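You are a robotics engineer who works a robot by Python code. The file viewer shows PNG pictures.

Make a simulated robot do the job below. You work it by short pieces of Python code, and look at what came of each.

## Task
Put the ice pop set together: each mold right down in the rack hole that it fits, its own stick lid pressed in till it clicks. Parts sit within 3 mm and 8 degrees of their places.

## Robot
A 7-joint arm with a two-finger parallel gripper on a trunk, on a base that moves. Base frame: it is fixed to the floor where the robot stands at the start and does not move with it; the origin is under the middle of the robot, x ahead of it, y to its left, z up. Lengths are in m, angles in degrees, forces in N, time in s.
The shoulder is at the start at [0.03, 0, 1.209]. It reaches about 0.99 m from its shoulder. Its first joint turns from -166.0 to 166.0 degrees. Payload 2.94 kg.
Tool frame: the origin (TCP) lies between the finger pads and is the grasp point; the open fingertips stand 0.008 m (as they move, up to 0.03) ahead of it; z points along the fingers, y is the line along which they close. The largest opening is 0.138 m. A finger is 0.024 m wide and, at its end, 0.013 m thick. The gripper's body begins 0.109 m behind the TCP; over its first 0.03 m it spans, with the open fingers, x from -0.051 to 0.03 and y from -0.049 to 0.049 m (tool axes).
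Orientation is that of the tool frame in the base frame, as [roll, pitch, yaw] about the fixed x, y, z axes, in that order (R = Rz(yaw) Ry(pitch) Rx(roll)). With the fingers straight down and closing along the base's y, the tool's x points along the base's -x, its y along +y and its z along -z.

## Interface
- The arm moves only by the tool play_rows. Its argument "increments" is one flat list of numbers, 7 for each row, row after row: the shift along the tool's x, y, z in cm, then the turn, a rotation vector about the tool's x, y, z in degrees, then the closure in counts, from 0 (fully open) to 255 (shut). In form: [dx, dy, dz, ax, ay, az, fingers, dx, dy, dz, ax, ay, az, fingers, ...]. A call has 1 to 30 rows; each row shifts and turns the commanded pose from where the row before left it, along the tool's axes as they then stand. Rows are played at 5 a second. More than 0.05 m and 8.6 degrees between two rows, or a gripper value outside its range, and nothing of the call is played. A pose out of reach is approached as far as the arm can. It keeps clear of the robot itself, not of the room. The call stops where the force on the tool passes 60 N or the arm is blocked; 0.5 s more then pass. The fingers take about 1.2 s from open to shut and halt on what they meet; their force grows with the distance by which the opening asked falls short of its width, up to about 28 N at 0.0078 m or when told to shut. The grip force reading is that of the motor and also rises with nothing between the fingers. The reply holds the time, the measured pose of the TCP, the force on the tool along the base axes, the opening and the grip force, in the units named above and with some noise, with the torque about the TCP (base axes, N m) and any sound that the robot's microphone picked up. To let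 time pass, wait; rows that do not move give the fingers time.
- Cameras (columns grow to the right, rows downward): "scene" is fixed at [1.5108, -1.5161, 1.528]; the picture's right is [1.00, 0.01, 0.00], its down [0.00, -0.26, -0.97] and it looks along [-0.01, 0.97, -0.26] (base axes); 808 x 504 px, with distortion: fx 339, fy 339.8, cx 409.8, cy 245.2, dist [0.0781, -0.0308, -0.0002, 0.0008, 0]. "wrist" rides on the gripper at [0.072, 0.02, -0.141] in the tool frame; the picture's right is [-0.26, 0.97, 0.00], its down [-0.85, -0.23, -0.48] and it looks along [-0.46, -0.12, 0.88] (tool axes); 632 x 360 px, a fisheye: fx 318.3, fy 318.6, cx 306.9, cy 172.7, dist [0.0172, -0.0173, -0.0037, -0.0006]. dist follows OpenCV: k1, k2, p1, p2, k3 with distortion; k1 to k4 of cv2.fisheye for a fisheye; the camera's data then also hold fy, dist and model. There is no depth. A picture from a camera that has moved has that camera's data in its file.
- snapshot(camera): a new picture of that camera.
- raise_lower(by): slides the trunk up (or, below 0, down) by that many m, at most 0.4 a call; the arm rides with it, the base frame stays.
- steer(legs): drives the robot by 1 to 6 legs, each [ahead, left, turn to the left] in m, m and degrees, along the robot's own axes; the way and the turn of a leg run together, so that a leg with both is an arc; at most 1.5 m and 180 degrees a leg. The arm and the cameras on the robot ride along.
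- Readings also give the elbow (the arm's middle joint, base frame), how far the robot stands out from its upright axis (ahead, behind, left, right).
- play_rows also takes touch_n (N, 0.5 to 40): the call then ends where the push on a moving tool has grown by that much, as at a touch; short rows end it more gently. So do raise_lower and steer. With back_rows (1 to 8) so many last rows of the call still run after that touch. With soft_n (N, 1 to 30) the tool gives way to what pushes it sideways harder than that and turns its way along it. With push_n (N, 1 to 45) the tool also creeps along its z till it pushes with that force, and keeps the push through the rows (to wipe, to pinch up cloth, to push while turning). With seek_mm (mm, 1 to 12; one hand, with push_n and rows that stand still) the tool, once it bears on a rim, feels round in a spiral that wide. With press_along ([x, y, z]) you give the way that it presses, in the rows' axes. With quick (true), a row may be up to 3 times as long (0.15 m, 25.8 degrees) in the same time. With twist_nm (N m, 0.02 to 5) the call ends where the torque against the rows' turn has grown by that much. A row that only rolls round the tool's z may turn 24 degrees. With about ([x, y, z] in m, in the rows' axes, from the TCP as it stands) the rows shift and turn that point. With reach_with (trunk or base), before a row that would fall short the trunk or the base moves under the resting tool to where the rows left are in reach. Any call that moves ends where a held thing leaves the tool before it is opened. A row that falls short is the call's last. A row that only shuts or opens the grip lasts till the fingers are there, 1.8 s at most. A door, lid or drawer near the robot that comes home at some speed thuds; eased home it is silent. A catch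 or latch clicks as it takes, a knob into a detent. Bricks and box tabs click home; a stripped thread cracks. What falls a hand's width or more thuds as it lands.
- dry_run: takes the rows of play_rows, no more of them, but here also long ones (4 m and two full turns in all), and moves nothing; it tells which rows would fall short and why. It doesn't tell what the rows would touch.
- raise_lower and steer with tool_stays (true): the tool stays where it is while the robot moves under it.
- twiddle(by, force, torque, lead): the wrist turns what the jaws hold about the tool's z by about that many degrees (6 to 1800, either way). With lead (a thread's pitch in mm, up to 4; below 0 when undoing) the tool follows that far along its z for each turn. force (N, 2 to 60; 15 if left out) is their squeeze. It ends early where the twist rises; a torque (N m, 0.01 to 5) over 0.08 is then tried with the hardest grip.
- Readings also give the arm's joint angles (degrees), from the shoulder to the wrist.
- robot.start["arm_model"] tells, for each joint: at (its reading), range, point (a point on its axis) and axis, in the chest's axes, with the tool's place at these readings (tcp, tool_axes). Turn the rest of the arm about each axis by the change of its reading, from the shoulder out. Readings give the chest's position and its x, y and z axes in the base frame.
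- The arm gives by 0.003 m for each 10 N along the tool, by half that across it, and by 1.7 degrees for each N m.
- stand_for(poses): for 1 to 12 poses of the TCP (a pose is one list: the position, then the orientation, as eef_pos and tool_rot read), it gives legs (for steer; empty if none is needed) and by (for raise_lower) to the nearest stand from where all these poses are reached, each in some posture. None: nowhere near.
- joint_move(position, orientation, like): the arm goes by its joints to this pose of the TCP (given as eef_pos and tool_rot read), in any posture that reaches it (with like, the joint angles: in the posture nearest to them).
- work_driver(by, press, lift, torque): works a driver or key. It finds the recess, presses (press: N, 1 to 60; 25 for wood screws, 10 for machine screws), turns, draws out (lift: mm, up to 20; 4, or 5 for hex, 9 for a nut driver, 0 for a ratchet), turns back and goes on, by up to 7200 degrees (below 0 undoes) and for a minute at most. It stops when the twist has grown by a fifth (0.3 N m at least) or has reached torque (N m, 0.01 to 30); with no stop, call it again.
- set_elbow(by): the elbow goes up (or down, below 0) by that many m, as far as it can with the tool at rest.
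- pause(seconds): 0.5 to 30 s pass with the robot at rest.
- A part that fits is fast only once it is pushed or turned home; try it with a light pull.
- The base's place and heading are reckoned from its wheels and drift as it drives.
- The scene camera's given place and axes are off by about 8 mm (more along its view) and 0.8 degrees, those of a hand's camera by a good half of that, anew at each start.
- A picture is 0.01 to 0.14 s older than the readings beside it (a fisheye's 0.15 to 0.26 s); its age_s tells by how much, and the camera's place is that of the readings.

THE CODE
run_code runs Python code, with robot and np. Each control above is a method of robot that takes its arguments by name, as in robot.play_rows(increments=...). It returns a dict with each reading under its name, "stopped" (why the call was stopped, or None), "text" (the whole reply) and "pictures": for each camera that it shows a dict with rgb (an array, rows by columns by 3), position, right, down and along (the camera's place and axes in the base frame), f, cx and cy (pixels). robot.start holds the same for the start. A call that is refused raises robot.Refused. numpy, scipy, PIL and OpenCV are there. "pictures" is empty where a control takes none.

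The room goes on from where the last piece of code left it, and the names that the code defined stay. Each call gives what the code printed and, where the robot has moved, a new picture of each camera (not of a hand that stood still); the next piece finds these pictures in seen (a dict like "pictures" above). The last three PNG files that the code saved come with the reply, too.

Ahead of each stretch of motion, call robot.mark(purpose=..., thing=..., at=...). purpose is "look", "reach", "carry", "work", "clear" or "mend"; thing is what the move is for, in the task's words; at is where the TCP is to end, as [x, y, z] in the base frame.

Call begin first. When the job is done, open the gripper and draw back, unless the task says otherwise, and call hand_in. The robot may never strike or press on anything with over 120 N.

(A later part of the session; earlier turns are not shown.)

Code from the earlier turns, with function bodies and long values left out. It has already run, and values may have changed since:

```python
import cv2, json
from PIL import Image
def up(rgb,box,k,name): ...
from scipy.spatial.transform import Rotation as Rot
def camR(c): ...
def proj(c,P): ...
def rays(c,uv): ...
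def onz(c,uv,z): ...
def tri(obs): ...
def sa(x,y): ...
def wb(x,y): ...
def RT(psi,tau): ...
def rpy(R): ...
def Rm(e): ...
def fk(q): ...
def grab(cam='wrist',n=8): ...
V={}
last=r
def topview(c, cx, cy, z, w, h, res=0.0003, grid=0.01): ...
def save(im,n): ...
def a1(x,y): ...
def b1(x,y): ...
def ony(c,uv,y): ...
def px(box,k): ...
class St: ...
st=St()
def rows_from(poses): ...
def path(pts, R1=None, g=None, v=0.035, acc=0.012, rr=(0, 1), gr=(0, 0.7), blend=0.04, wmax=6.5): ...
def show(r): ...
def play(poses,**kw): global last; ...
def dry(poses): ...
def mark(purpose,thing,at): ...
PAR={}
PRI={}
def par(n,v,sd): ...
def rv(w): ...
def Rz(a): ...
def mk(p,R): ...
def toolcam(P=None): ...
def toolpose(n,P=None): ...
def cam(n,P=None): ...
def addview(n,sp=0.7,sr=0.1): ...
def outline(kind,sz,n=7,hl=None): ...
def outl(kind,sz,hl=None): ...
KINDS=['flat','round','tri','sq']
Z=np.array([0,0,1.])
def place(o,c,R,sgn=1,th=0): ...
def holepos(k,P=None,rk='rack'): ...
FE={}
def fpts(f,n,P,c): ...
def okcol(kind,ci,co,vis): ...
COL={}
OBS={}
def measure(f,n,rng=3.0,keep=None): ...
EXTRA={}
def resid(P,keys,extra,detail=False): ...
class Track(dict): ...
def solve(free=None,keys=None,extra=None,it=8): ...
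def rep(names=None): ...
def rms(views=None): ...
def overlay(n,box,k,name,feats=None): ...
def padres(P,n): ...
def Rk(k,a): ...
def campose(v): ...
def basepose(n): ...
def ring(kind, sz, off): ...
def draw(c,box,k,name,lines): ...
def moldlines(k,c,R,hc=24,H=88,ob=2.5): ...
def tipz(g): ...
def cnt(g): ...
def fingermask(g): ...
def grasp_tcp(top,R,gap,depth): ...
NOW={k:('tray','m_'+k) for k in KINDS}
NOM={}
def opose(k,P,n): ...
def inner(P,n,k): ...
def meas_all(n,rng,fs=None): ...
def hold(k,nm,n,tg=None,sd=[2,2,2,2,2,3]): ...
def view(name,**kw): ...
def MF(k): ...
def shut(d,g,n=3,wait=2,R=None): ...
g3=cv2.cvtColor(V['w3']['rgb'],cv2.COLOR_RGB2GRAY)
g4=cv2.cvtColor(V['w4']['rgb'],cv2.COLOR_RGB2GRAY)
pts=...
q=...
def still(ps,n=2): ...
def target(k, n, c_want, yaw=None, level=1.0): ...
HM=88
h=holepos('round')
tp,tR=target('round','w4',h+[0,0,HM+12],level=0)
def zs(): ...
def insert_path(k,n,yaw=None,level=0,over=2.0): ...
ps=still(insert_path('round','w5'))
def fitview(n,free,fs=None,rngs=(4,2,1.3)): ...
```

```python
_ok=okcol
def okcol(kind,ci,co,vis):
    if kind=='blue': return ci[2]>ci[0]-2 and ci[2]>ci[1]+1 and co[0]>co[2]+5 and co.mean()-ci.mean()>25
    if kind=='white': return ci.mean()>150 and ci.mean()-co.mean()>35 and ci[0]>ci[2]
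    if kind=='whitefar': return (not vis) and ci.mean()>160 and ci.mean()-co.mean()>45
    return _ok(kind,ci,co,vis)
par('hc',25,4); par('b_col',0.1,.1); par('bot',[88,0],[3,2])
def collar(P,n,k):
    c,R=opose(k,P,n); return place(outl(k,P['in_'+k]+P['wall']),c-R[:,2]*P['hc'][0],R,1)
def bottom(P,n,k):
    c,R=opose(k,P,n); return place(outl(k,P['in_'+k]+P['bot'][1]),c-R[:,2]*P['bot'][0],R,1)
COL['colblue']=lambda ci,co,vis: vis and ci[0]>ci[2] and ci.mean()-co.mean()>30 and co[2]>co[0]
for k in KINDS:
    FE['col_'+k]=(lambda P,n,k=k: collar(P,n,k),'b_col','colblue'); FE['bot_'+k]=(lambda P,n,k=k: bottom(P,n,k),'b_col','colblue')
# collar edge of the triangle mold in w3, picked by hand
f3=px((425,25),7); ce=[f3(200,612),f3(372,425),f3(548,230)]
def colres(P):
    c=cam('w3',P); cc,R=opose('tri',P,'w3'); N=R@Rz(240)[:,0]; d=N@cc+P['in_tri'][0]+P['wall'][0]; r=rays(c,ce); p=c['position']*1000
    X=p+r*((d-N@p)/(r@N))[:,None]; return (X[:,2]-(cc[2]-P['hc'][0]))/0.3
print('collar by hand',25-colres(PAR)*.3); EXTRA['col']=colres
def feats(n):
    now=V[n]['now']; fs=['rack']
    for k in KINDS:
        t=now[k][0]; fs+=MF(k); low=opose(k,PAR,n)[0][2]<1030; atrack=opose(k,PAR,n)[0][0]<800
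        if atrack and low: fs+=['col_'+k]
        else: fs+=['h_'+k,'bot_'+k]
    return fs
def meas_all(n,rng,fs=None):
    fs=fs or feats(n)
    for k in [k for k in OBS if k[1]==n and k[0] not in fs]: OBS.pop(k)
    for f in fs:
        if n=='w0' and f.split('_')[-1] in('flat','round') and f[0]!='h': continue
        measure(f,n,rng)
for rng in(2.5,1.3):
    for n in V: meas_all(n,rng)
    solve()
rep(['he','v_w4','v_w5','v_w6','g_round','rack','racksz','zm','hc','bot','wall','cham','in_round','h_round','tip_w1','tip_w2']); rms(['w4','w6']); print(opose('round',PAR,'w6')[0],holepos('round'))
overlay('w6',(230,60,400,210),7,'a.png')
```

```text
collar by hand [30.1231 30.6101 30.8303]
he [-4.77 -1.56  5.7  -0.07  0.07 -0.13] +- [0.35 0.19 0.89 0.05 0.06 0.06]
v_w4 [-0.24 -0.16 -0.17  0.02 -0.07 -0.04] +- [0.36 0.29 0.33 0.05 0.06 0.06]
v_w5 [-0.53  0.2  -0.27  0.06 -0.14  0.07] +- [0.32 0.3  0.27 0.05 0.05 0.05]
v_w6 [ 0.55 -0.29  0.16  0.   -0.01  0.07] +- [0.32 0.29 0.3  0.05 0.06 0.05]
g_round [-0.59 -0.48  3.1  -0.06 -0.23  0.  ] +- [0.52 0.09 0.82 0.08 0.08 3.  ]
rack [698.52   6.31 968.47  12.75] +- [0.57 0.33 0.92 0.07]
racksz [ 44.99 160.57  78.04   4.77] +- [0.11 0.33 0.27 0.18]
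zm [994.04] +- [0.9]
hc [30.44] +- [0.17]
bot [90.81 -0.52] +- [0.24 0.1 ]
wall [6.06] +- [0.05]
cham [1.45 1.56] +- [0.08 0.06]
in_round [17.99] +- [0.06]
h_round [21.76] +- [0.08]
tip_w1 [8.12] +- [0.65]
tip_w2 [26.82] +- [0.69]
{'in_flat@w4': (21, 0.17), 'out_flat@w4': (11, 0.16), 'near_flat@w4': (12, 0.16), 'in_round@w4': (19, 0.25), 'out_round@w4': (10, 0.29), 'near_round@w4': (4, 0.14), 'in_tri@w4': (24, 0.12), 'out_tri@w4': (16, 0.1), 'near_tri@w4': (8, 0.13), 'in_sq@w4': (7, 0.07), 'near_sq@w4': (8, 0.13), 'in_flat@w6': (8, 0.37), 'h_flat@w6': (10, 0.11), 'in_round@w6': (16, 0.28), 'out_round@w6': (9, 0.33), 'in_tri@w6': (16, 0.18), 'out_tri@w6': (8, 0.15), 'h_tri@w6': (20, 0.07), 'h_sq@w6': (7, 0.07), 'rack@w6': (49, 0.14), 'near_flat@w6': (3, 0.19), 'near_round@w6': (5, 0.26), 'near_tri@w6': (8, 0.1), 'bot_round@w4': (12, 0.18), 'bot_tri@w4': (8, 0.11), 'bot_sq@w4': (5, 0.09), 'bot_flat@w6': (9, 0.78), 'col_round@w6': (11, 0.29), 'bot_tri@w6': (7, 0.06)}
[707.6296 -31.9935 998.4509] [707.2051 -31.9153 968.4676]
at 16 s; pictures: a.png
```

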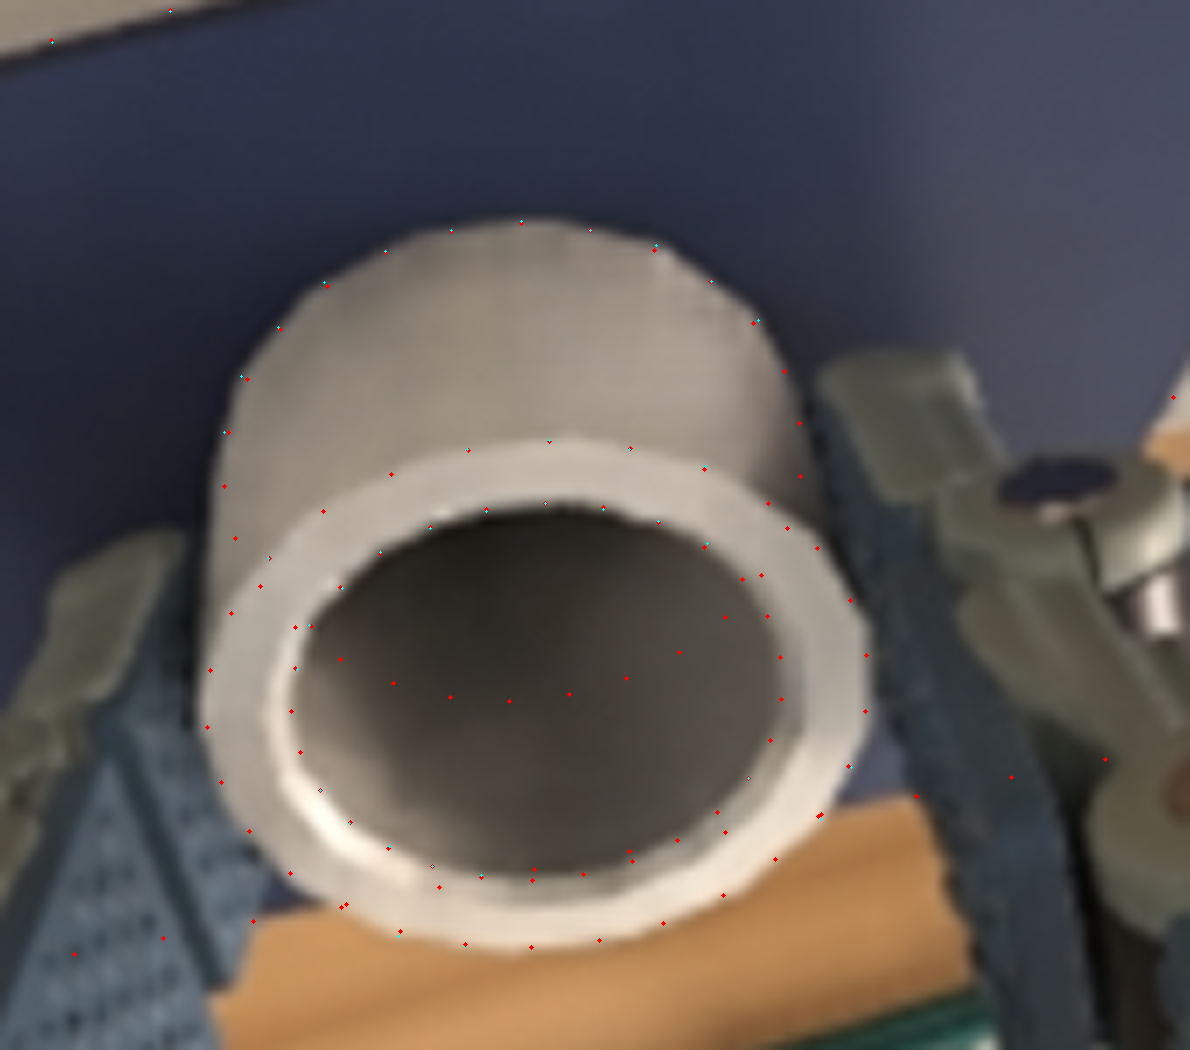

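```python
def zs(): return PAR[NOW['rack']][2]+30.2
HM=91
def seated(k,nm):
    h=holepos(k,rk=NOW['rack']); par(nm,[h[0],h[1],zs(),0,0,PAR[NOW['rack']][3]],[1.5,1.5,1,.7,.7,3]); NOW[k]=('free',nm)
def release(g,n=2):
    g0=st.g; return [(st.p.copy(),st.R.copy(),round(g0+(g-g0)*(i+1)/n)) for i in range(n)]
class chain:
    # builds several stretches into one list of rows
    def __enter__(s): s.sv=(st.p.copy(),st.R.copy(),st.g); s.ps=[]; return s
    def add(s,ps): s.ps+=ps; st.p,st.R,st.g=ps[-1][0].copy(),ps[-1][1].copy(),ps[-1][2]
    def __exit__(s,*a): st.p,st.R,st.g=s.sv
k='flat'; R1=RT(PAR['m_flat'][2],15); tg=grasp_tcp(opose(k,PAR,'w6')[0],R1,28,21); print(tg)
with chain() as ch:
    ch.add(release(cnt(64),1)); ch.add(still(path([st.p+[0,0,0.06],tg+[0,0,0.065],tg],R1,g=cnt(52),gr=(.3,.7),rr=(.1,.8),blend=[(0.04,0.05),(0.05,0.035)])))
if dry(ch.ps):
    mark('clear','round mold',st.p); play(ch.ps[:1]); seated('round','s_round')
    mark('reach','flat mold',tg); play(ch.ps[1:]); view('w7'); fitview('w7',[])
    print(grasp_tcp(opose(k,PAR,'w7')[0],R1,28,21)-toolpose('w7')[0], Rot.from_matrix(R1@toolpose('w7')[1].T).as_rotvec(degrees=True))
    overlay('w7',(180,0,632,300),3,'a.png')
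```

```text
[ 1.0061 -0.0287  1.002 ]
dry: 18 every row is in reach
clock: 16.4 | eef_pos: [0.7035, -0.0333, 1.0052] | tool_rot: [179.9, 15.0, -163.9] | contact_force: [0.1, -0.5, -0.2] | mean force: [0.17, -0.13, 0.33] | wrist_torque: [0.01, -0.02, 0.03] | finger_gap: 0.0633 | finger_force: 0.0 | joint angles: [-10.8, 17.1, -9.4, 130.4, 1.1, 17.9, 8.8] | joints allow a turn about the tool's z of: [220.0, -240.0] | chest position: [0.2894, -0.2216, 1.2094]
  rows 1 stopped None meas-cmd mm [ 0.9 -0.6 -1.4] deg [ 0.04 -0.01  0.08]
clock: 19.9 | eef_pos: [1.0076, -0.0292, 0.9998] | tool_rot: [-179.8, 14.9, 168.5] | contact_force: [-0.2, 0.7, -0.1] | mean force: [0.01, -0.69, -0.12] | wrist_torque: [0.0, 0.01, 0.0] | finger_gap: 0.0535 | finger_force: 0.0 | joint angles: [-1.1, 57.6, -15.4, 57.9, 7.0, 52.5, 25.8] | joints allow a turn about the tool's z of: [160.0, -220.0] | chest position: [0.2894, -0.2216, 1.2094]
  rows 17 stopped None meas-cmd mm [ 1.5 -0.5 -2.2] deg [-0.17  0.14 -0.02]
  view w7 campose [1006.2  -28.8 1001.1] cam-cmd [ 0.1 -0.1 -0.9] [-0.19  0.17 -0.05] cam-eef [-1.4  0.4  1.3]
v_w7 [ 0.5   1.69  0.28  0.05  0.2  -0.08] +- [0.17 0.09 0.22 0.1  0.08 0.09]
{'in_flat@w7': (14, 0.23), 'out_flat@w7': (9, 0.21), 'near_flat@w7': (3, 0.28), 'bot_flat@w7': (3, 0.96)}
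[-0.0006 -0.0016  0.0006] [ 0.1395 -0.3672  0.1272]
at 20 s; pictures: scene, wrist, a.png
```

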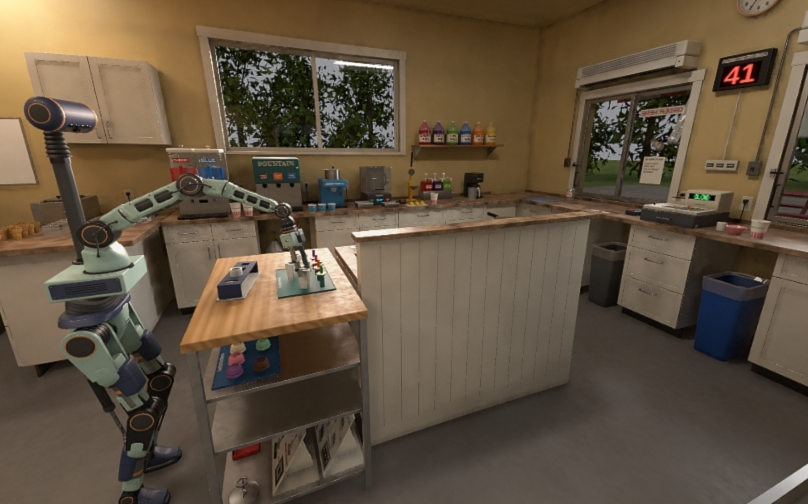

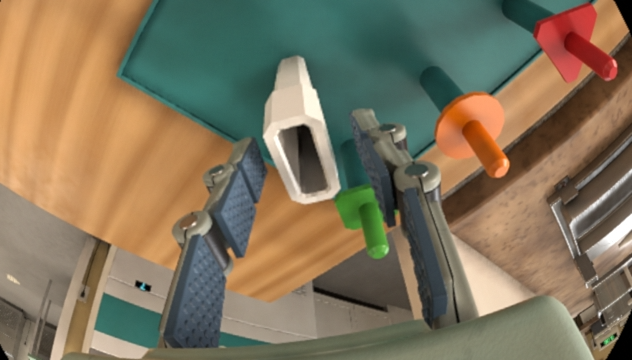

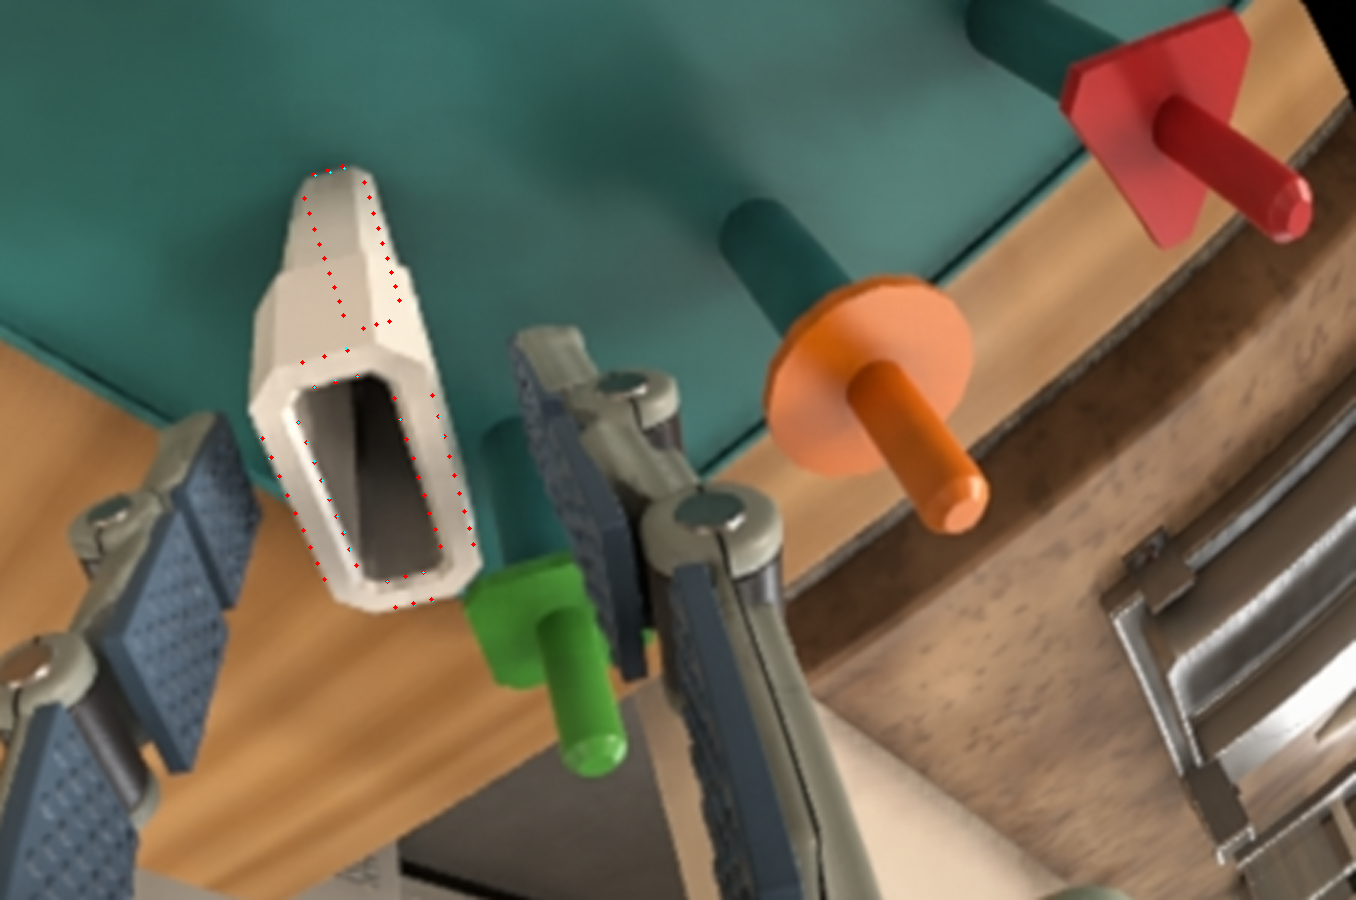

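```python
solve(); meas_all('w7',2); solve()
rep(['he','v_w1','v_w4','v_w5','v_w6','v_w7','rack','zm','m_flat','in_flat']); rms(['w7'])
print(grasp_tcp(opose('flat',PAR,'w7')[0],R1,28,21)-toolpose('w7')[0], Rot.from_matrix(R1@toolpose('w7')[1].T).as_rotvec(degrees=True))
overlay('w7',(230,50,400,220),7,'a.png')
```

```text
he [-4.65 -1.37  4.93 -0.04  0.13 -0.08] +- [0.33 0.18 0.85 0.05 0.05 0.05]
v_w1 [ 1.27 -0.1   0.18  0.17 -0.   -0.02] +- [0.48 0.4  0.37 0.06 0.07 0.05]
v_w4 [-0.41 -0.53 -0.31  0.04 -0.11 -0.03] +- [0.29 0.26 0.29 0.05 0.06 0.05]
v_w5 [-0.44  0.1  -0.27  0.07 -0.16  0.06] +- [0.32 0.29 0.25 0.05 0.05 0.05]
v_w6 [ 0.6  -0.42  0.21  0.02 -0.03  0.06] +- [0.31 0.28 0.28 0.05 0.06 0.05]
v_w7 [ 0.14  1.01  0.28  0.04  0.2  -0.07] +- [0.35 0.33 0.34 0.1  0.08 0.09]
rack [698.04   6.06 969.23  12.69] +- [0.55 0.31 0.86 0.07]
zm [994.62] +- [0.83]
m_flat [1010.15  -30.18  -11.46] +- [0.62 0.28 0.13]
in_flat [22.74  7.88] +- [0.09 0.04]
{'in_flat@w7': (15, 0.48), 'out_flat@w7': (9, 0.19), 'near_flat@w7': (3, 0.22), 'bot_flat@w7': (3, 0.83)}
[-0.001  -0.0014  0.0012] [ 0.1425 -0.3739  0.1181]
at 20 s; pictures: a.png
```

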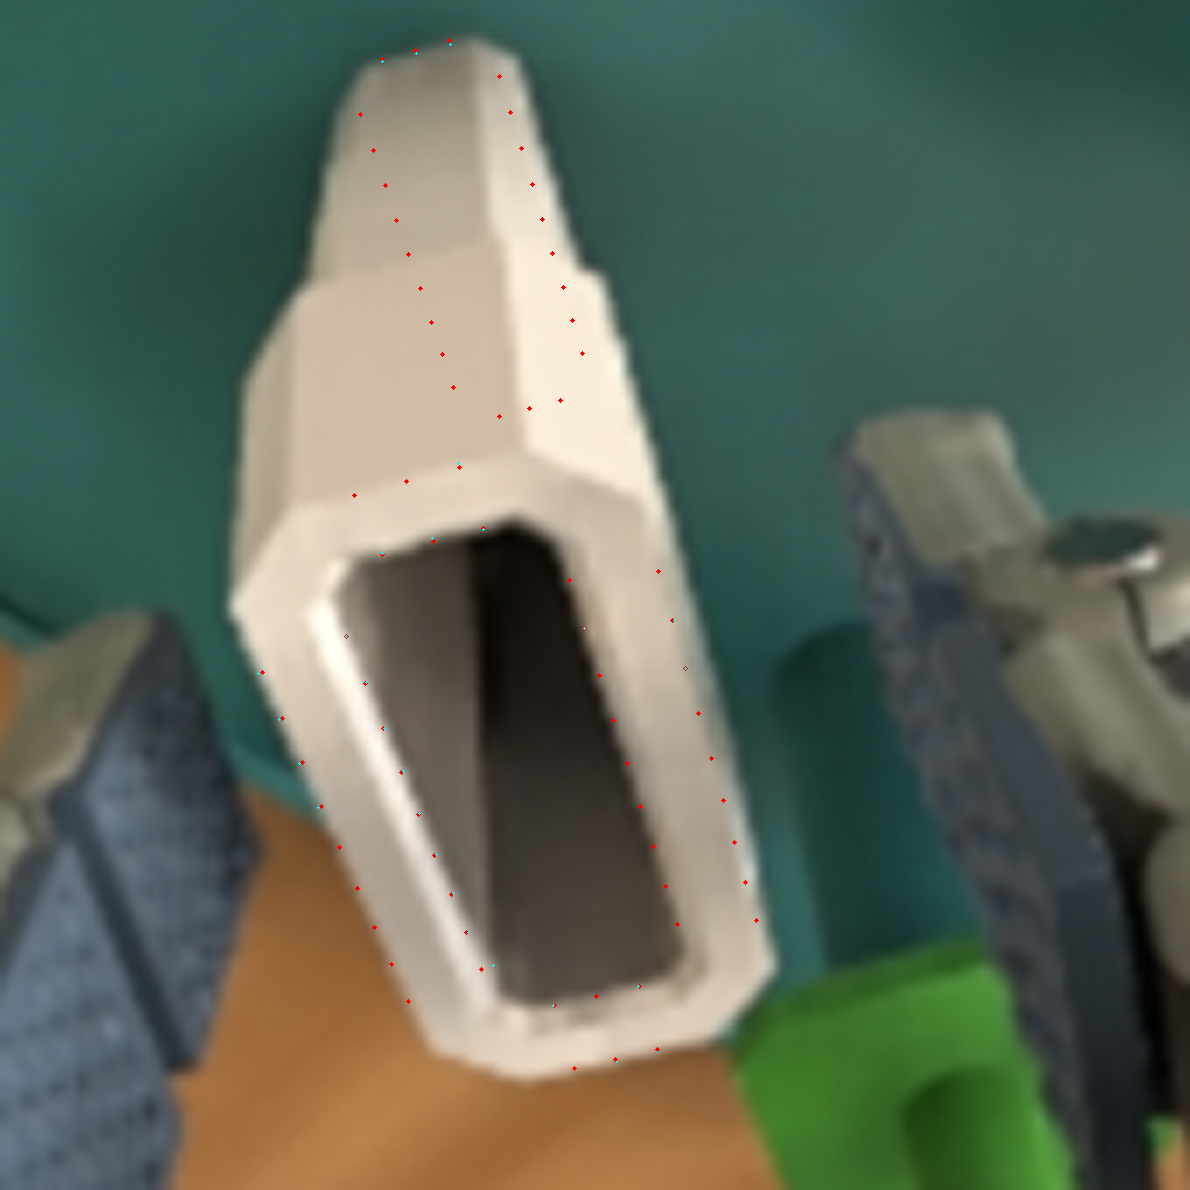

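```python
for k in KINDS: par('bo_'+k,[0,0] if k=='flat' else [0],0.7)
def bottom(P,n,k):
    c,R=opose(k,P,n); return place(outl(k,P['in_'+k]+P['bot'][1]+P['bo_'+k]),c-R[:,2]*P['bot'][0],R,1)
solve(); rep(['bot']+['bo_'+k for k in KINDS])
NAME={'flat':'flat','round':'round','tri':'triangle','sq':'square'}
def carry_mold(k,n,n2,w,R1,yaw,depth=21,side=0):
    tg=grasp_tcp(opose(k,PAR,n)[0],R1,w,depth)+R1[:,1]*side/1000; d=tg-toolpose(n)[0]
    play(shut(d,cnt(w-8),n=3,wait=1))
    if abs(last['finger_gap']*1000-w)>3: print('gap odd'); return
    hold(k,'g_'+k,n,tg)
    p0,R0,c0,Q0=NOM['g_'+k]; A=Rz(yaw-PAR['m_'+k][2]); h=holepos(k,rk=NOW['rack'])
    tp=(h+[0,0,HM+12]+A@(p0*1000-c0))/1000; tR=A@st.R
    ps=still(path([st.p+[0,0,0.12],tp+[0,0,0.035],tp],tR,rr=(.15,.9),blend=[(0.08,0.05),(0.04,0.03)]))
    if dry(ps):
        mark('carry',NAME[k]+' mold',tp-[0,0,0.073]); play(ps); view(n2); fitview(n2,['g_'+k])
        c,Q=opose(k,PAR,n2); print('top',c,'bottom',c-HM*Q[:,2],'yaw',np.degrees(np.arctan2(Q[1,0],Q[0,0])),'hole',h)
        overlay(n2,(150,0,600,280),3,'a.png')
carry_mold('flat','w7','w8',28,R1,PAR['rack'][3])
```

```text
bot [90.12 -0.09] +- [0.23 0.33]
bo_flat [-1.35  1.5 ] +- [0.36 0.34]
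bo_round [-0.61] +- [0.32]
bo_tri [0.34] +- [0.32]
bo_sq [0.1] +- [0.33]
clock: 21.2 | eef_pos: [1.0062, -0.0298, 1.0016] | tool_rot: [-179.8, 15.0, 168.5] | contact_force: [0.7, -0.9, 0.4] | mean force: [-0.17, -0.2, -0.07] | wrist_torque: [0.03, 0.0, -0.02] | finger_gap: 0.0281 | finger_force: 27.2 | joint angles: [-1.0, 57.3, -15.4, 58.4, 6.9, 52.3, 25.7] | joints allow a turn about the tool's z of: [160.0, -220.0] | chest position: [0.2894, -0.2216, 1.2094]
  rows 4 stopped None meas-cmd mm [ 1.3  0.2 -1.4] deg [-0.1  -0.05  0.01]
dry: 17 every row is in reach
clock: 24.7 | eef_pos: [0.7231, -0.109, 1.0788] | tool_rot: [179.8, 14.9, -167.6] | contact_force: [0.5, 0.1, -0.2] | mean force: [0.14, 0.18, -0.39] | wrist_torque: [0.01, -0.05, -0.01] | finger_gap: 0.0281 | finger_force: 27.6 | joint angles: [-1.0, 6.7, -11.1, 128.1, 2.4, 30.3, -0.6] | joints allow a turn about the tool's z of: [180.0, -180.0] | chest position: [0.2894, -0.2216, 1.2094]
  rows 17 stopped None meas-cmd mm [ 4.1  0.1 -1.4] deg [ 0.29  0.1  -0.1 ]
  view w8 campose [ 721.8 -107.5 1078.9] cam-cmd [ 2.8  1.6 -1.3] [ 0.26  0.13 -0.13] cam-eef [-1.3  1.5  0.1]
v_w8 [ 0.22  0.12 -0.09  0.   -0.05 -0.02] +- [0.09 0.07 0.1  0.03 0.04 0.02]
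g_flat [-0.6  -0.55  0.72  1.35 -0.22  0.91] +- [1.01 0.53 1.37 0.11 0.79 0.41]
{'rack@w8': (40, 0.11), 'in_flat@w8': (7, 0.25), 'out_flat@w8': (4, 0.22), 'near_flat@w8': (2, 0.24), 'h_flat@w8': (16, 0.25), 'bot_flat@w8': (9, 0.42), 'in_round@w8': (28, 0.22), 'out_round@w8': (16, 0.31), 'near_round@w8': (10, 0.27), 'col_round@w8': (12, 0.21), 'h_tri@w8': (24, 0.13), 'in_sq@w8': (24, 0.27), 'out_sq@w8': (11, 0.25), 'near_sq@w8': (12, 0.34), 'h_sq@w8': (1, 0.12), 'bot_sq@w8': (4, 0.11), 'out_tri@w8': (1, 0.35)}
top [ 726.5443 -107.0321 1071.5955] bottom [ 725.9704 -104.3208  980.6377] yaw 13.519767877307581 hole [ 723.8644 -108.0123  969.2344]
at 25 s; pictures: scene, wrist, a.png
```

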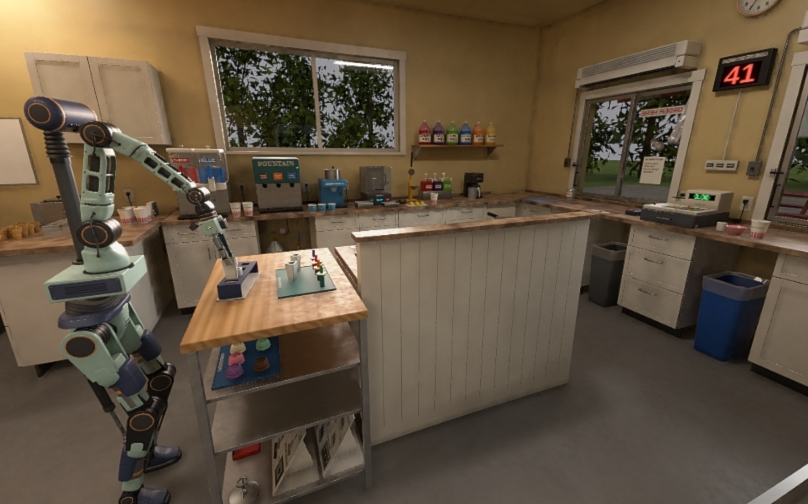

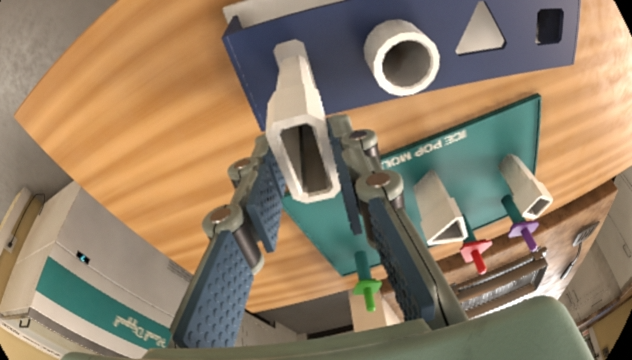

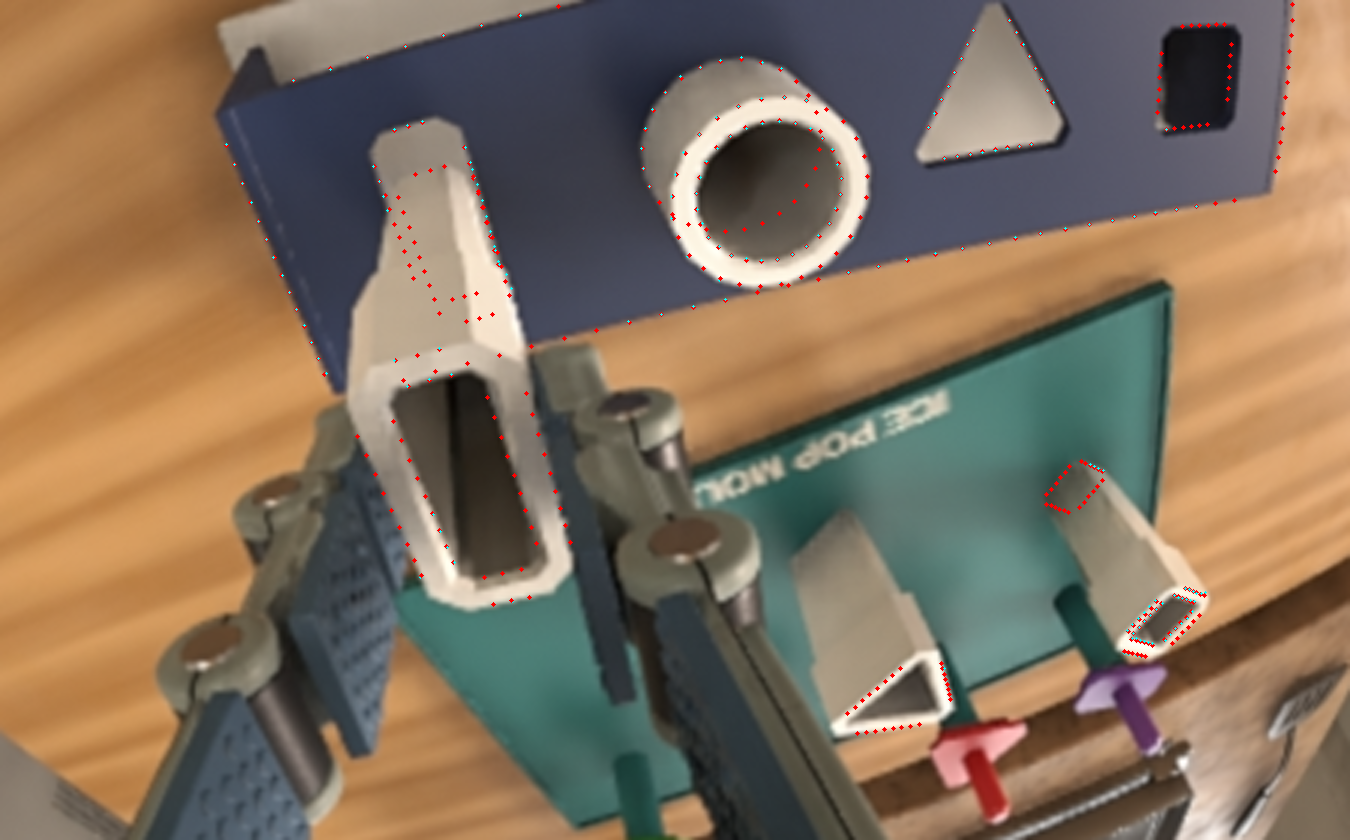

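```python
def fingermask(g):
    m=np.zeros((360,632),np.uint8); c=toolcam(); z=tipz(g)
    for sg in(-1,1):
        for (z0,z1,y0,y1,w) in((0,34,0.3,14,12),(28,48,2,25,14),(34,74,1.5,20,12),(62,90,9,30,15),(76,125,8,30,13)):
            X=np.array([[x,sg*(g/2+y),z-dz] for x in np.linspace(-w,w,3) for y in(y0,y1) for dz in np.linspace(z0,z1,4)])/1000
            cv2.fillConvexPoly(m,cv2.convexHull(np.round(proj(c,X)).astype(np.int32)),1)
    cv2.fillPoly(m,[np.array([[60,352],[300,340],[420,318],[545,294],[600,359],[60,359]])],1)
    return m>0
V['w8']['mask']=fingermask(28)
def okcol(kind,ci,co,vis):
    if kind=='blue': return ci[2]>ci[0]-2 and ci[2]>ci[1]+1 and co[0]>co[2]+5 and co.mean()-ci.mean()>25
    if kind=='white': return ci.mean()>125 and ci.mean()-co.mean()>35 and ci[0]>ci[2]
    if kind=='whitefar': return (not vis) and ci.mean()>135 and ci.mean()-co.mean()>40
    return _ok(kind,ci,co,vis)
PAR['g_flat']*=0
fs=[f for f in feats('w8') if f not in('bot_flat','h_flat')]
fitview('w8',['g_flat'],fs,rngs=(2.5,1.3))
c,Q=opose('flat',PAR,'w8'); print('top',c,'bottom',c-HM*Q[:,2],'yaw',np.degrees(np.arctan2(Q[1,0],Q[0,0])))
overlay('w8',(255,30,355,210),6,'a.png',MF('flat')+['bot_flat','h_flat','col_flat']); overlay('w7',(255,30,355,210),6,'b.png',MF('flat')+['bot_flat','col_flat'])
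save(np.hstack([np.array(Image.open(x)) for x in('b.png','a.png')]),'a.png')
```

```text
v_w8 [ 0.18  0.14 -0.05 -0.01 -0.06 -0.03] +- [0.09 0.08 0.11 0.03 0.04 0.02]
g_flat [-0.92 -0.18  1.2  -0.27  0.49  0.33] +- [0.54 0.25 0.72 1.14 0.39 0.23]
{'rack@w8': (43, 0.16), 'in_flat@w8': (18, 0.21), 'out_flat@w8': (5, 0.17), 'near_flat@w8': (3, 0.24), 'in_round@w8': (28, 0.22), 'out_round@w8': (16, 0.31), 'near_round@w8': (10, 0.27), 'col_round@w8': (12, 0.21), 'h_tri@w8': (24, 0.14), 'in_sq@w8': (24, 0.25), 'out_sq@w8': (11, 0.27), 'near_sq@w8': (12, 0.35), 'h_sq@w8': (1, 0.15), 'bot_sq@w8': (4, 0.08), 'out_tri@w8': (8, 0.19)}
top [ 726.0677 -106.8164 1072.1178] bottom [ 725.5285 -106.9168  981.1195] yaw 12.929364753852846
at 25 s; pictures: b.png, a.png
```

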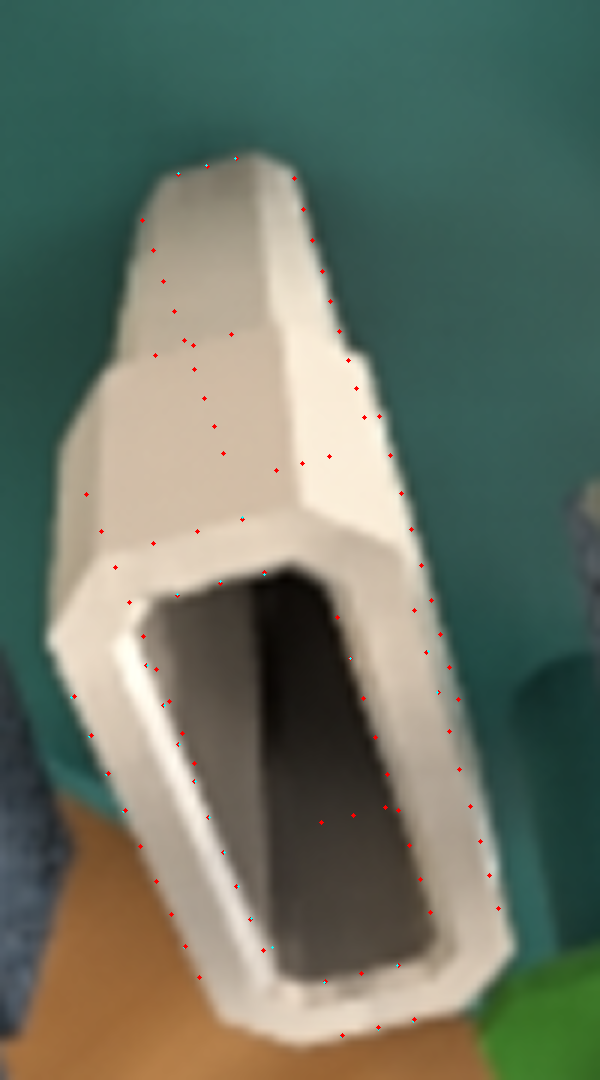

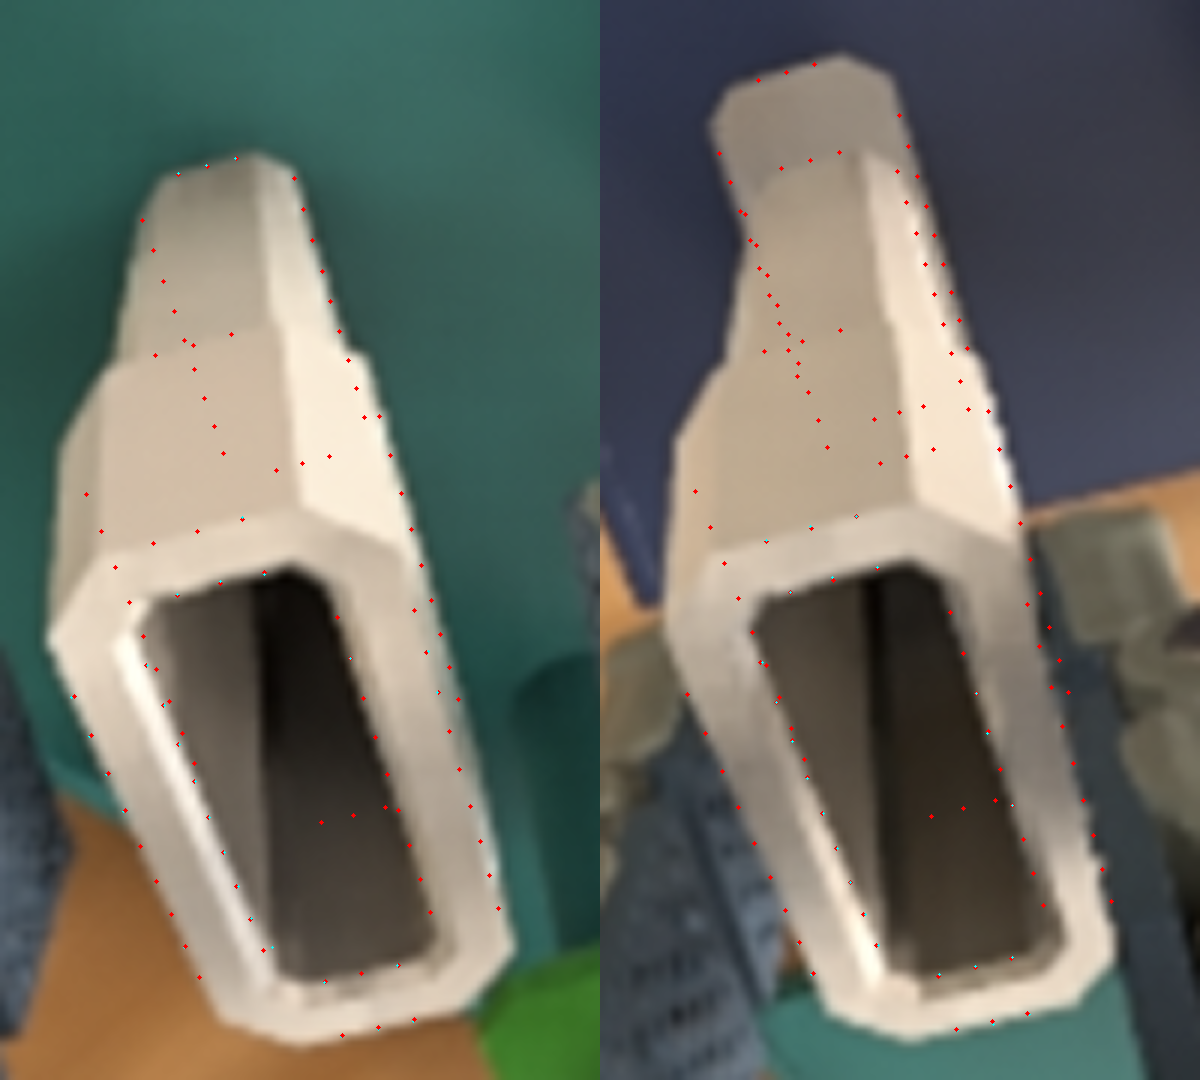

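```python
def seat_mold(k,n,n2,yaw,level=0):
    ps=still(insert_path(k,n,yaw,level,over=2.0))
    play(ps,touch_n=4); view(n2,sync=1 if last['stopped'] else .5)
    fitview(n2,['g_'+k]); c,Q=opose(k,PAR,n2); h=holepos(k,rk=NOW['rack'])
    print('top-hole',c-h,'axis',Q[:,2],'yaw',np.degrees(np.arctan2(Q[1,0],Q[0,0])))
    overlay(n2,(100,0,632,280),3,'a.png')
seat_mold('flat','w8','w9',PAR['rack'][3])
```

```text
shift mm [ -2.2  -1.2 -74.7] turn [-0.    0.   -0.25]
clock: 28.4 | eef_pos: [0.7183, -0.1119, 1.009] | tool_rot: [179.8, 15.2, -167.7] | contact_force: [-0.1, 0.6, -0.6] | wrist_torque: [-0.02, 0.02, 0.01] | finger_gap: 0.0281 | finger_force: 27.1 | joint angles: [1.8, 15.1, -8.7, 132.6, 7.2, 17.3, -5.1] | joints allow a turn about the tool's z of: [230.0, -240.0] | chest position: [0.2896, -0.2214, 1.2094] | stopped in row 16: the force on the tool changed by as much as was asked; the commanded pose now lies on the row's line, as far along as the tool got
  rows 17 stopped stopped in row 16: the force on the tool changed by as much as was asked; the commanded pose now lies on the row's line, as far along as the tool got meas-cmd mm [ 0.1 -2.4  4.1] deg [ 0.22 -0.26  0.11]
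  view w9 campose [ 719.5 -110.4 1010.5] cam-cmd [ 1.3 -0.9  5.6] [ 0.36 -0.28  0.1 ] cam-eef [1.2 1.5 1.5]
v_w9 [-0.88  0.76 -0.43 -0.02 -0.09 -0.07] +- [0.05 0.05 0.08 0.03 0.04 0.02]
g_flat [-0.53 -0.37  0.72  0.49  0.21  0.3 ] +- [0.18 0.1  0.26 0.36 0.19 0.22]
{'rack@w9': (36, 0.16), 'in_flat@w9': (19, 0.23), 'out_flat@w9': (4, 0.19), 'near_flat@w9': (3, 0.15), 'col_flat@w9': (4, 0.09), 'in_round@w9': (28, 0.26), 'out_round@w9': (15, 0.26), 'near_round@w9': (10, 0.37), 'col_round@w9': (9, 0.3), 'h_tri@w9': (18, 0.17), 'in_sq@w9': (22, 0.4), 'out_sq@w9': (10, 0.12), 'near_sq@w9': (11, 0.23), 'bot_sq@w9': (5, 0.11), 'h_sq@w9': (1, 0.4)}
top-hole [-0.6824 -1.0568 33.5936] axis [ 0.0003 -0.0166  0.9999] yaw 12.780564549654414
at 28 s; pictures: scene, wrist, a.png
```

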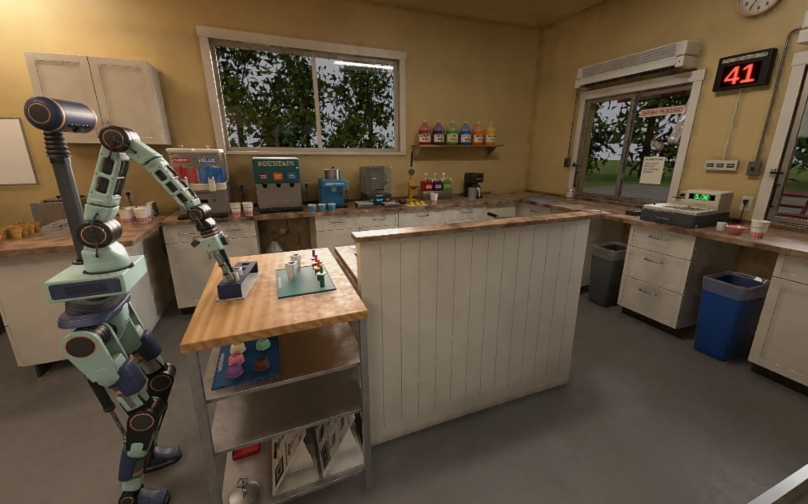

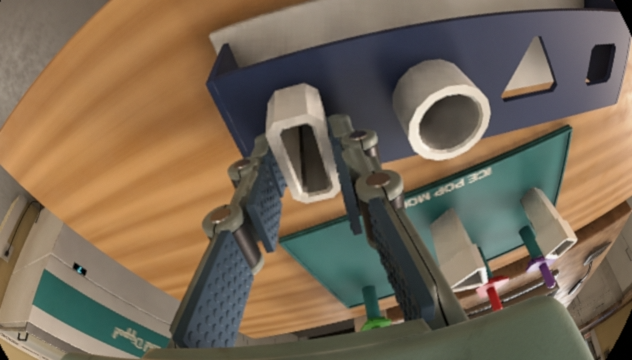

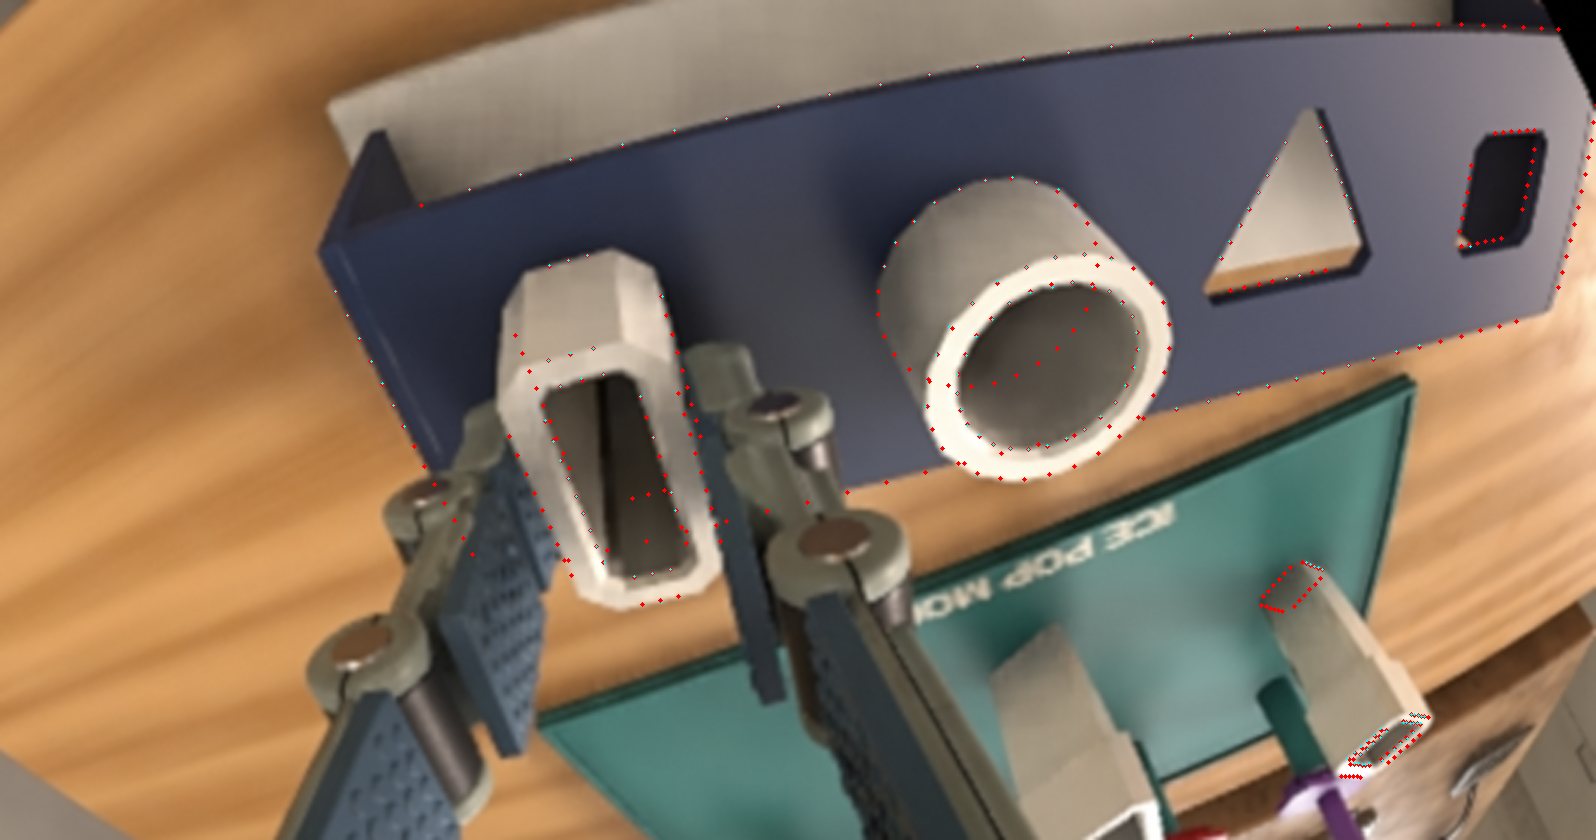

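```python
d=np.array([0.0006,0.0005,0])
ps=[(st.p+d+[0,0,-z],st.R.copy(),st.g) for z in (0.0015,0.003,0.004,0.0045)]
play(still(ps),touch_n=7); view('w10',sync=1 if last['stopped'] else .3)
fitview('w10',['g_flat']); c,Q=opose('flat',PAR,'w10'); print('top-hole',c-holepos('flat'),Q[:,2])
```

```text
clock: 29.8 | eef_pos: [0.7187, -0.1112, 1.0048] | tool_rot: [179.8, 15.2, -167.7] | contact_force: [-0.4, 0.6, 0.3] | mean force: [0.25, 0.91, 0.93] | wrist_torque: [-0.01, 0.01, 0.02] | finger_gap: 0.0281 | finger_force: 27.8 | joint angles: [1.9, 15.7, -8.6, 132.6, 7.4, 16.7, -5.3] | joints allow a turn about the tool's z of: [230.0, -240.0] | chest position: [0.2894, -0.2216, 1.2094]
  rows 6 stopped None meas-cmd mm [-1.4 -1.3 -1.2] deg [-0.13  0.02  0.01]
  view w10 campose [ 718.7 -109.7 1006.3] cam-cmd [-1.4  0.3  0.3] [-0.12  0.1  -0.  ] cam-eef [0.  1.5 1.5]
v_w10 [-0.01  0.38  0.12 -0.01 -0.11 -0.05] +- [0.05 0.05 0.08 0.03 0.04 0.02]
g_flat [-0.47 -0.41  0.63  0.17  0.14  0.22] +- [0.18 0.1  0.27 0.35 0.19 0.21]
{'rack@w10': (31, 0.19), 'in_flat@w10': (17, 0.24), 'out_flat@w10': (5, 0.13), 'near_flat@w10': (4, 0.43), 'col_flat@w10': (4, 0.08), 'in_round@w10': (28, 0.21), 'out_round@w10': (14, 0.28), 'near_round@w10': (10, 0.39), 'col_round@w10': (9, 0.28), 'h_tri@w10': (18, 0.18), 'in_sq@w10': (23, 0.39), 'out_sq@w10': (8, 0.1), 'near_sq@w10': (10, 0.3), 'bot_sq@w10': (5, 0.15), 'h_sq@w10': (1, 0.68)}
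top-hole [-0.549  -0.705  29.8644] [-0.0017 -0.0101  0.9999]
at 30 s; pictures: scene, wrist
```

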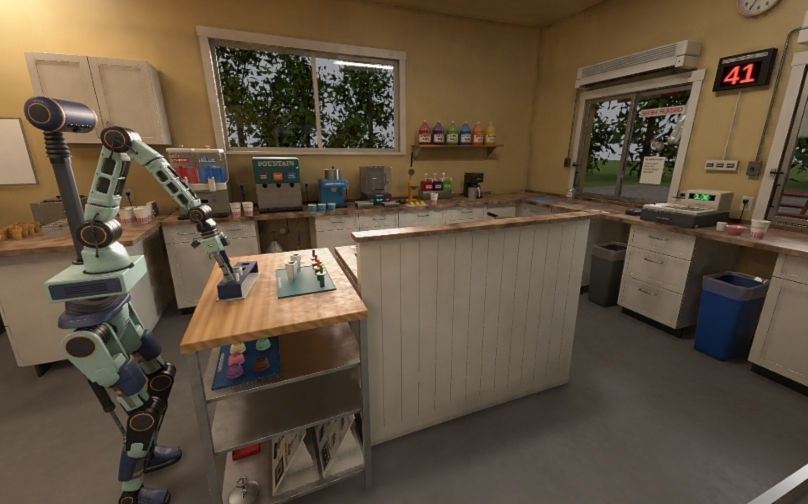

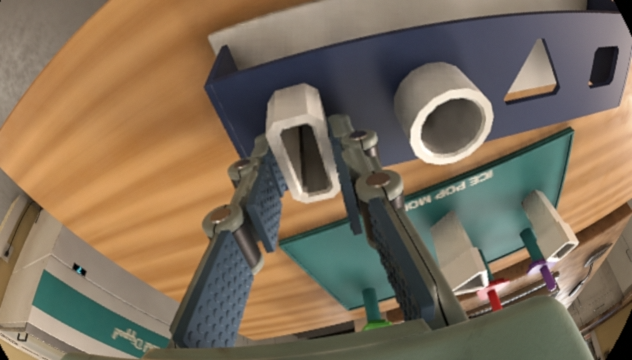

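```python
solve()
X=onz(cam('w3'),[f3(*p) for p in((340,822),(350,905),(762,910),(830,845),(840,405),(762,393))],PAR['zm'][0]/1000)*1000-opose('tri',PAR,'w3')[0]
dv=[np.linalg.norm((X[i]+X[i+1])/2) for i in(0,2,4)]; print('corner dist',dv,[np.linalg.norm(X[i]-X[i+1]) for i in(0,2,4)])
dv=np.mean(dv)-.2; df=PAR['in_tri'][0]+PAR['wall'][0]; wt=dv+df; side=-(dv-df)/2; print(wt,side)
rep(['he','rack','m_tri','m_sq','s_round'])
def go_mold(prev,wprev,k,R1,w,n,side=0):
    tg=grasp_tcp(opose(k,PAR,None)[0],R1,w,21)+R1[:,1]*side/1000
    with chain() as ch:
        ch.add(release(cnt(wprev+14),1)); ch.add(still(path([st.p+[0,0,0.065],tg+[0,0,0.07],tg],R1,g=cnt(w+22),gr=(.25,.7),rr=(.13,.8),blend=[(0.035,0.05),(0.05,0.035)])))
    if dry(ch.ps):
        mark('clear',NAME[prev]+' mold',st.p); play(ch.ps[:1]); seated(prev,'s_'+prev)
        mark('reach',NAME[k]+' mold',tg); play(ch.ps[1:]); view(n); fitview(n,[])
        print(grasp_tcp(opose(k,PAR,n)[0],R1,w,21)+R1[:,1]*side/1000-toolpose(n)[0], Rot.from_matrix(R1@toolpose(n)[1].T).as_rotvec(degrees=True))
        overlay(n,(150,0,600,300),3,'a.png')
R1=RT(PAR['m_tri'][2]+30,15)
go_mold('flat',28,'tri',R1,wt,'w11',side)
```

```text
corner dist [np.float64(31.246211325765685), np.float64(31.440623942562304), np.float64(31.240845476912405)] [np.float64(9.725542322022099), np.float64(9.183840129019986), np.float64(9.221770989907156)]
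50.55467374765374 -5.831890041253262
he [-4.43 -1.19  5.52  0.04 -0.   -0.07] +- [0.3  0.17 0.66 0.04 0.05 0.05]
rack [698.44   5.74 968.74  12.69] +- [0.44 0.25 0.61 0.06]
m_tri [922.1   65.32  -1.32] +- [0.48 0.28 0.13]
m_sq [897.43 195.44 -22.12] +- [0.53 0.42 0.27]
s_round [707.3  -32.31 998.82   0.04   0.29  12.75] +- [0.42 0.23 0.59 0.12 0.12 3.  ]
dry: 17 every row is in reach
clock: 30.6 | eef_pos: [0.7189, -0.11, 1.0043] | tool_rot: [179.8, 15.2, -167.7] | contact_force: [-0.9, -0.6, 0.2] | mean force: [0.34, 0.2, 0.26] | wrist_torque: [-0.02, 0.0, 0.0] | finger_gap: 0.0418 | finger_force: 0.0 | joint angles: [1.9, 15.9, -8.5, 132.6, 7.4, 16.5, -5.3] | joints allow a turn about the tool's z of: [230.0, -240.0] | chest position: [0.2894, -0.2216, 1.2094]
  rows 1 stopped None meas-cmd mm [-0.8 -0.2 -1.8] deg [-0.1  -0.01  0.01]
clock: 33.9 | eef_pos: [0.9204, 0.0579, 1.0011] | tool_rot: [179.8, 14.8, -151.5] | contact_force: [0.5, 0.2, 0.7] | mean force: [0.63, -0.36, 0.03] | wrist_torque: [0.0, 0.02, 0.02] | finger_gap: 0.071 | finger_force: 0.0 | joint angles: [-1.4, 46.2, -2.9, 78.2, 5.5, 40.9, -8.9] | joints allow a turn about the tool's z of: [210.0, -200.0] | chest position: [0.2894, -0.2216, 1.2094]
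  rows 16 stopped None meas-cmd mm [-0.3 -0.  -0.7] deg [ 0.07  0.27 -0.13]
  view w11 campose [ 920.5   58.8 1003.8] cam-cmd [-0.2  0.9  2. ] [ 0.1   0.23 -0.05] cam-eef [0.1 0.9 2.7]
v_w11 [ 0.23 -0.74 -0.85  0.01 -0.   -0.05] +- [0.09 0.04 0.1  0.03 0.07 0.04]
{'in_tri@w11': (24, 0.26), 'out_tri@w11': (16, 0.26), 'near_tri@w11': (8, 0.12), 'bot_tri@w11': (8, 0.07), 'in_sq@w11': (21, 0.14), 'out_sq@w11': (12, 0.15), 'near_sq@w11': (6, 0.11), 'bot_sq@w11': (4, 0.16)}
[ 0.     -0.0001 -0.0011] [-0.1044 -0.2284  0.0913]
at 34 s; pictures: scene, wrist, a.png
```

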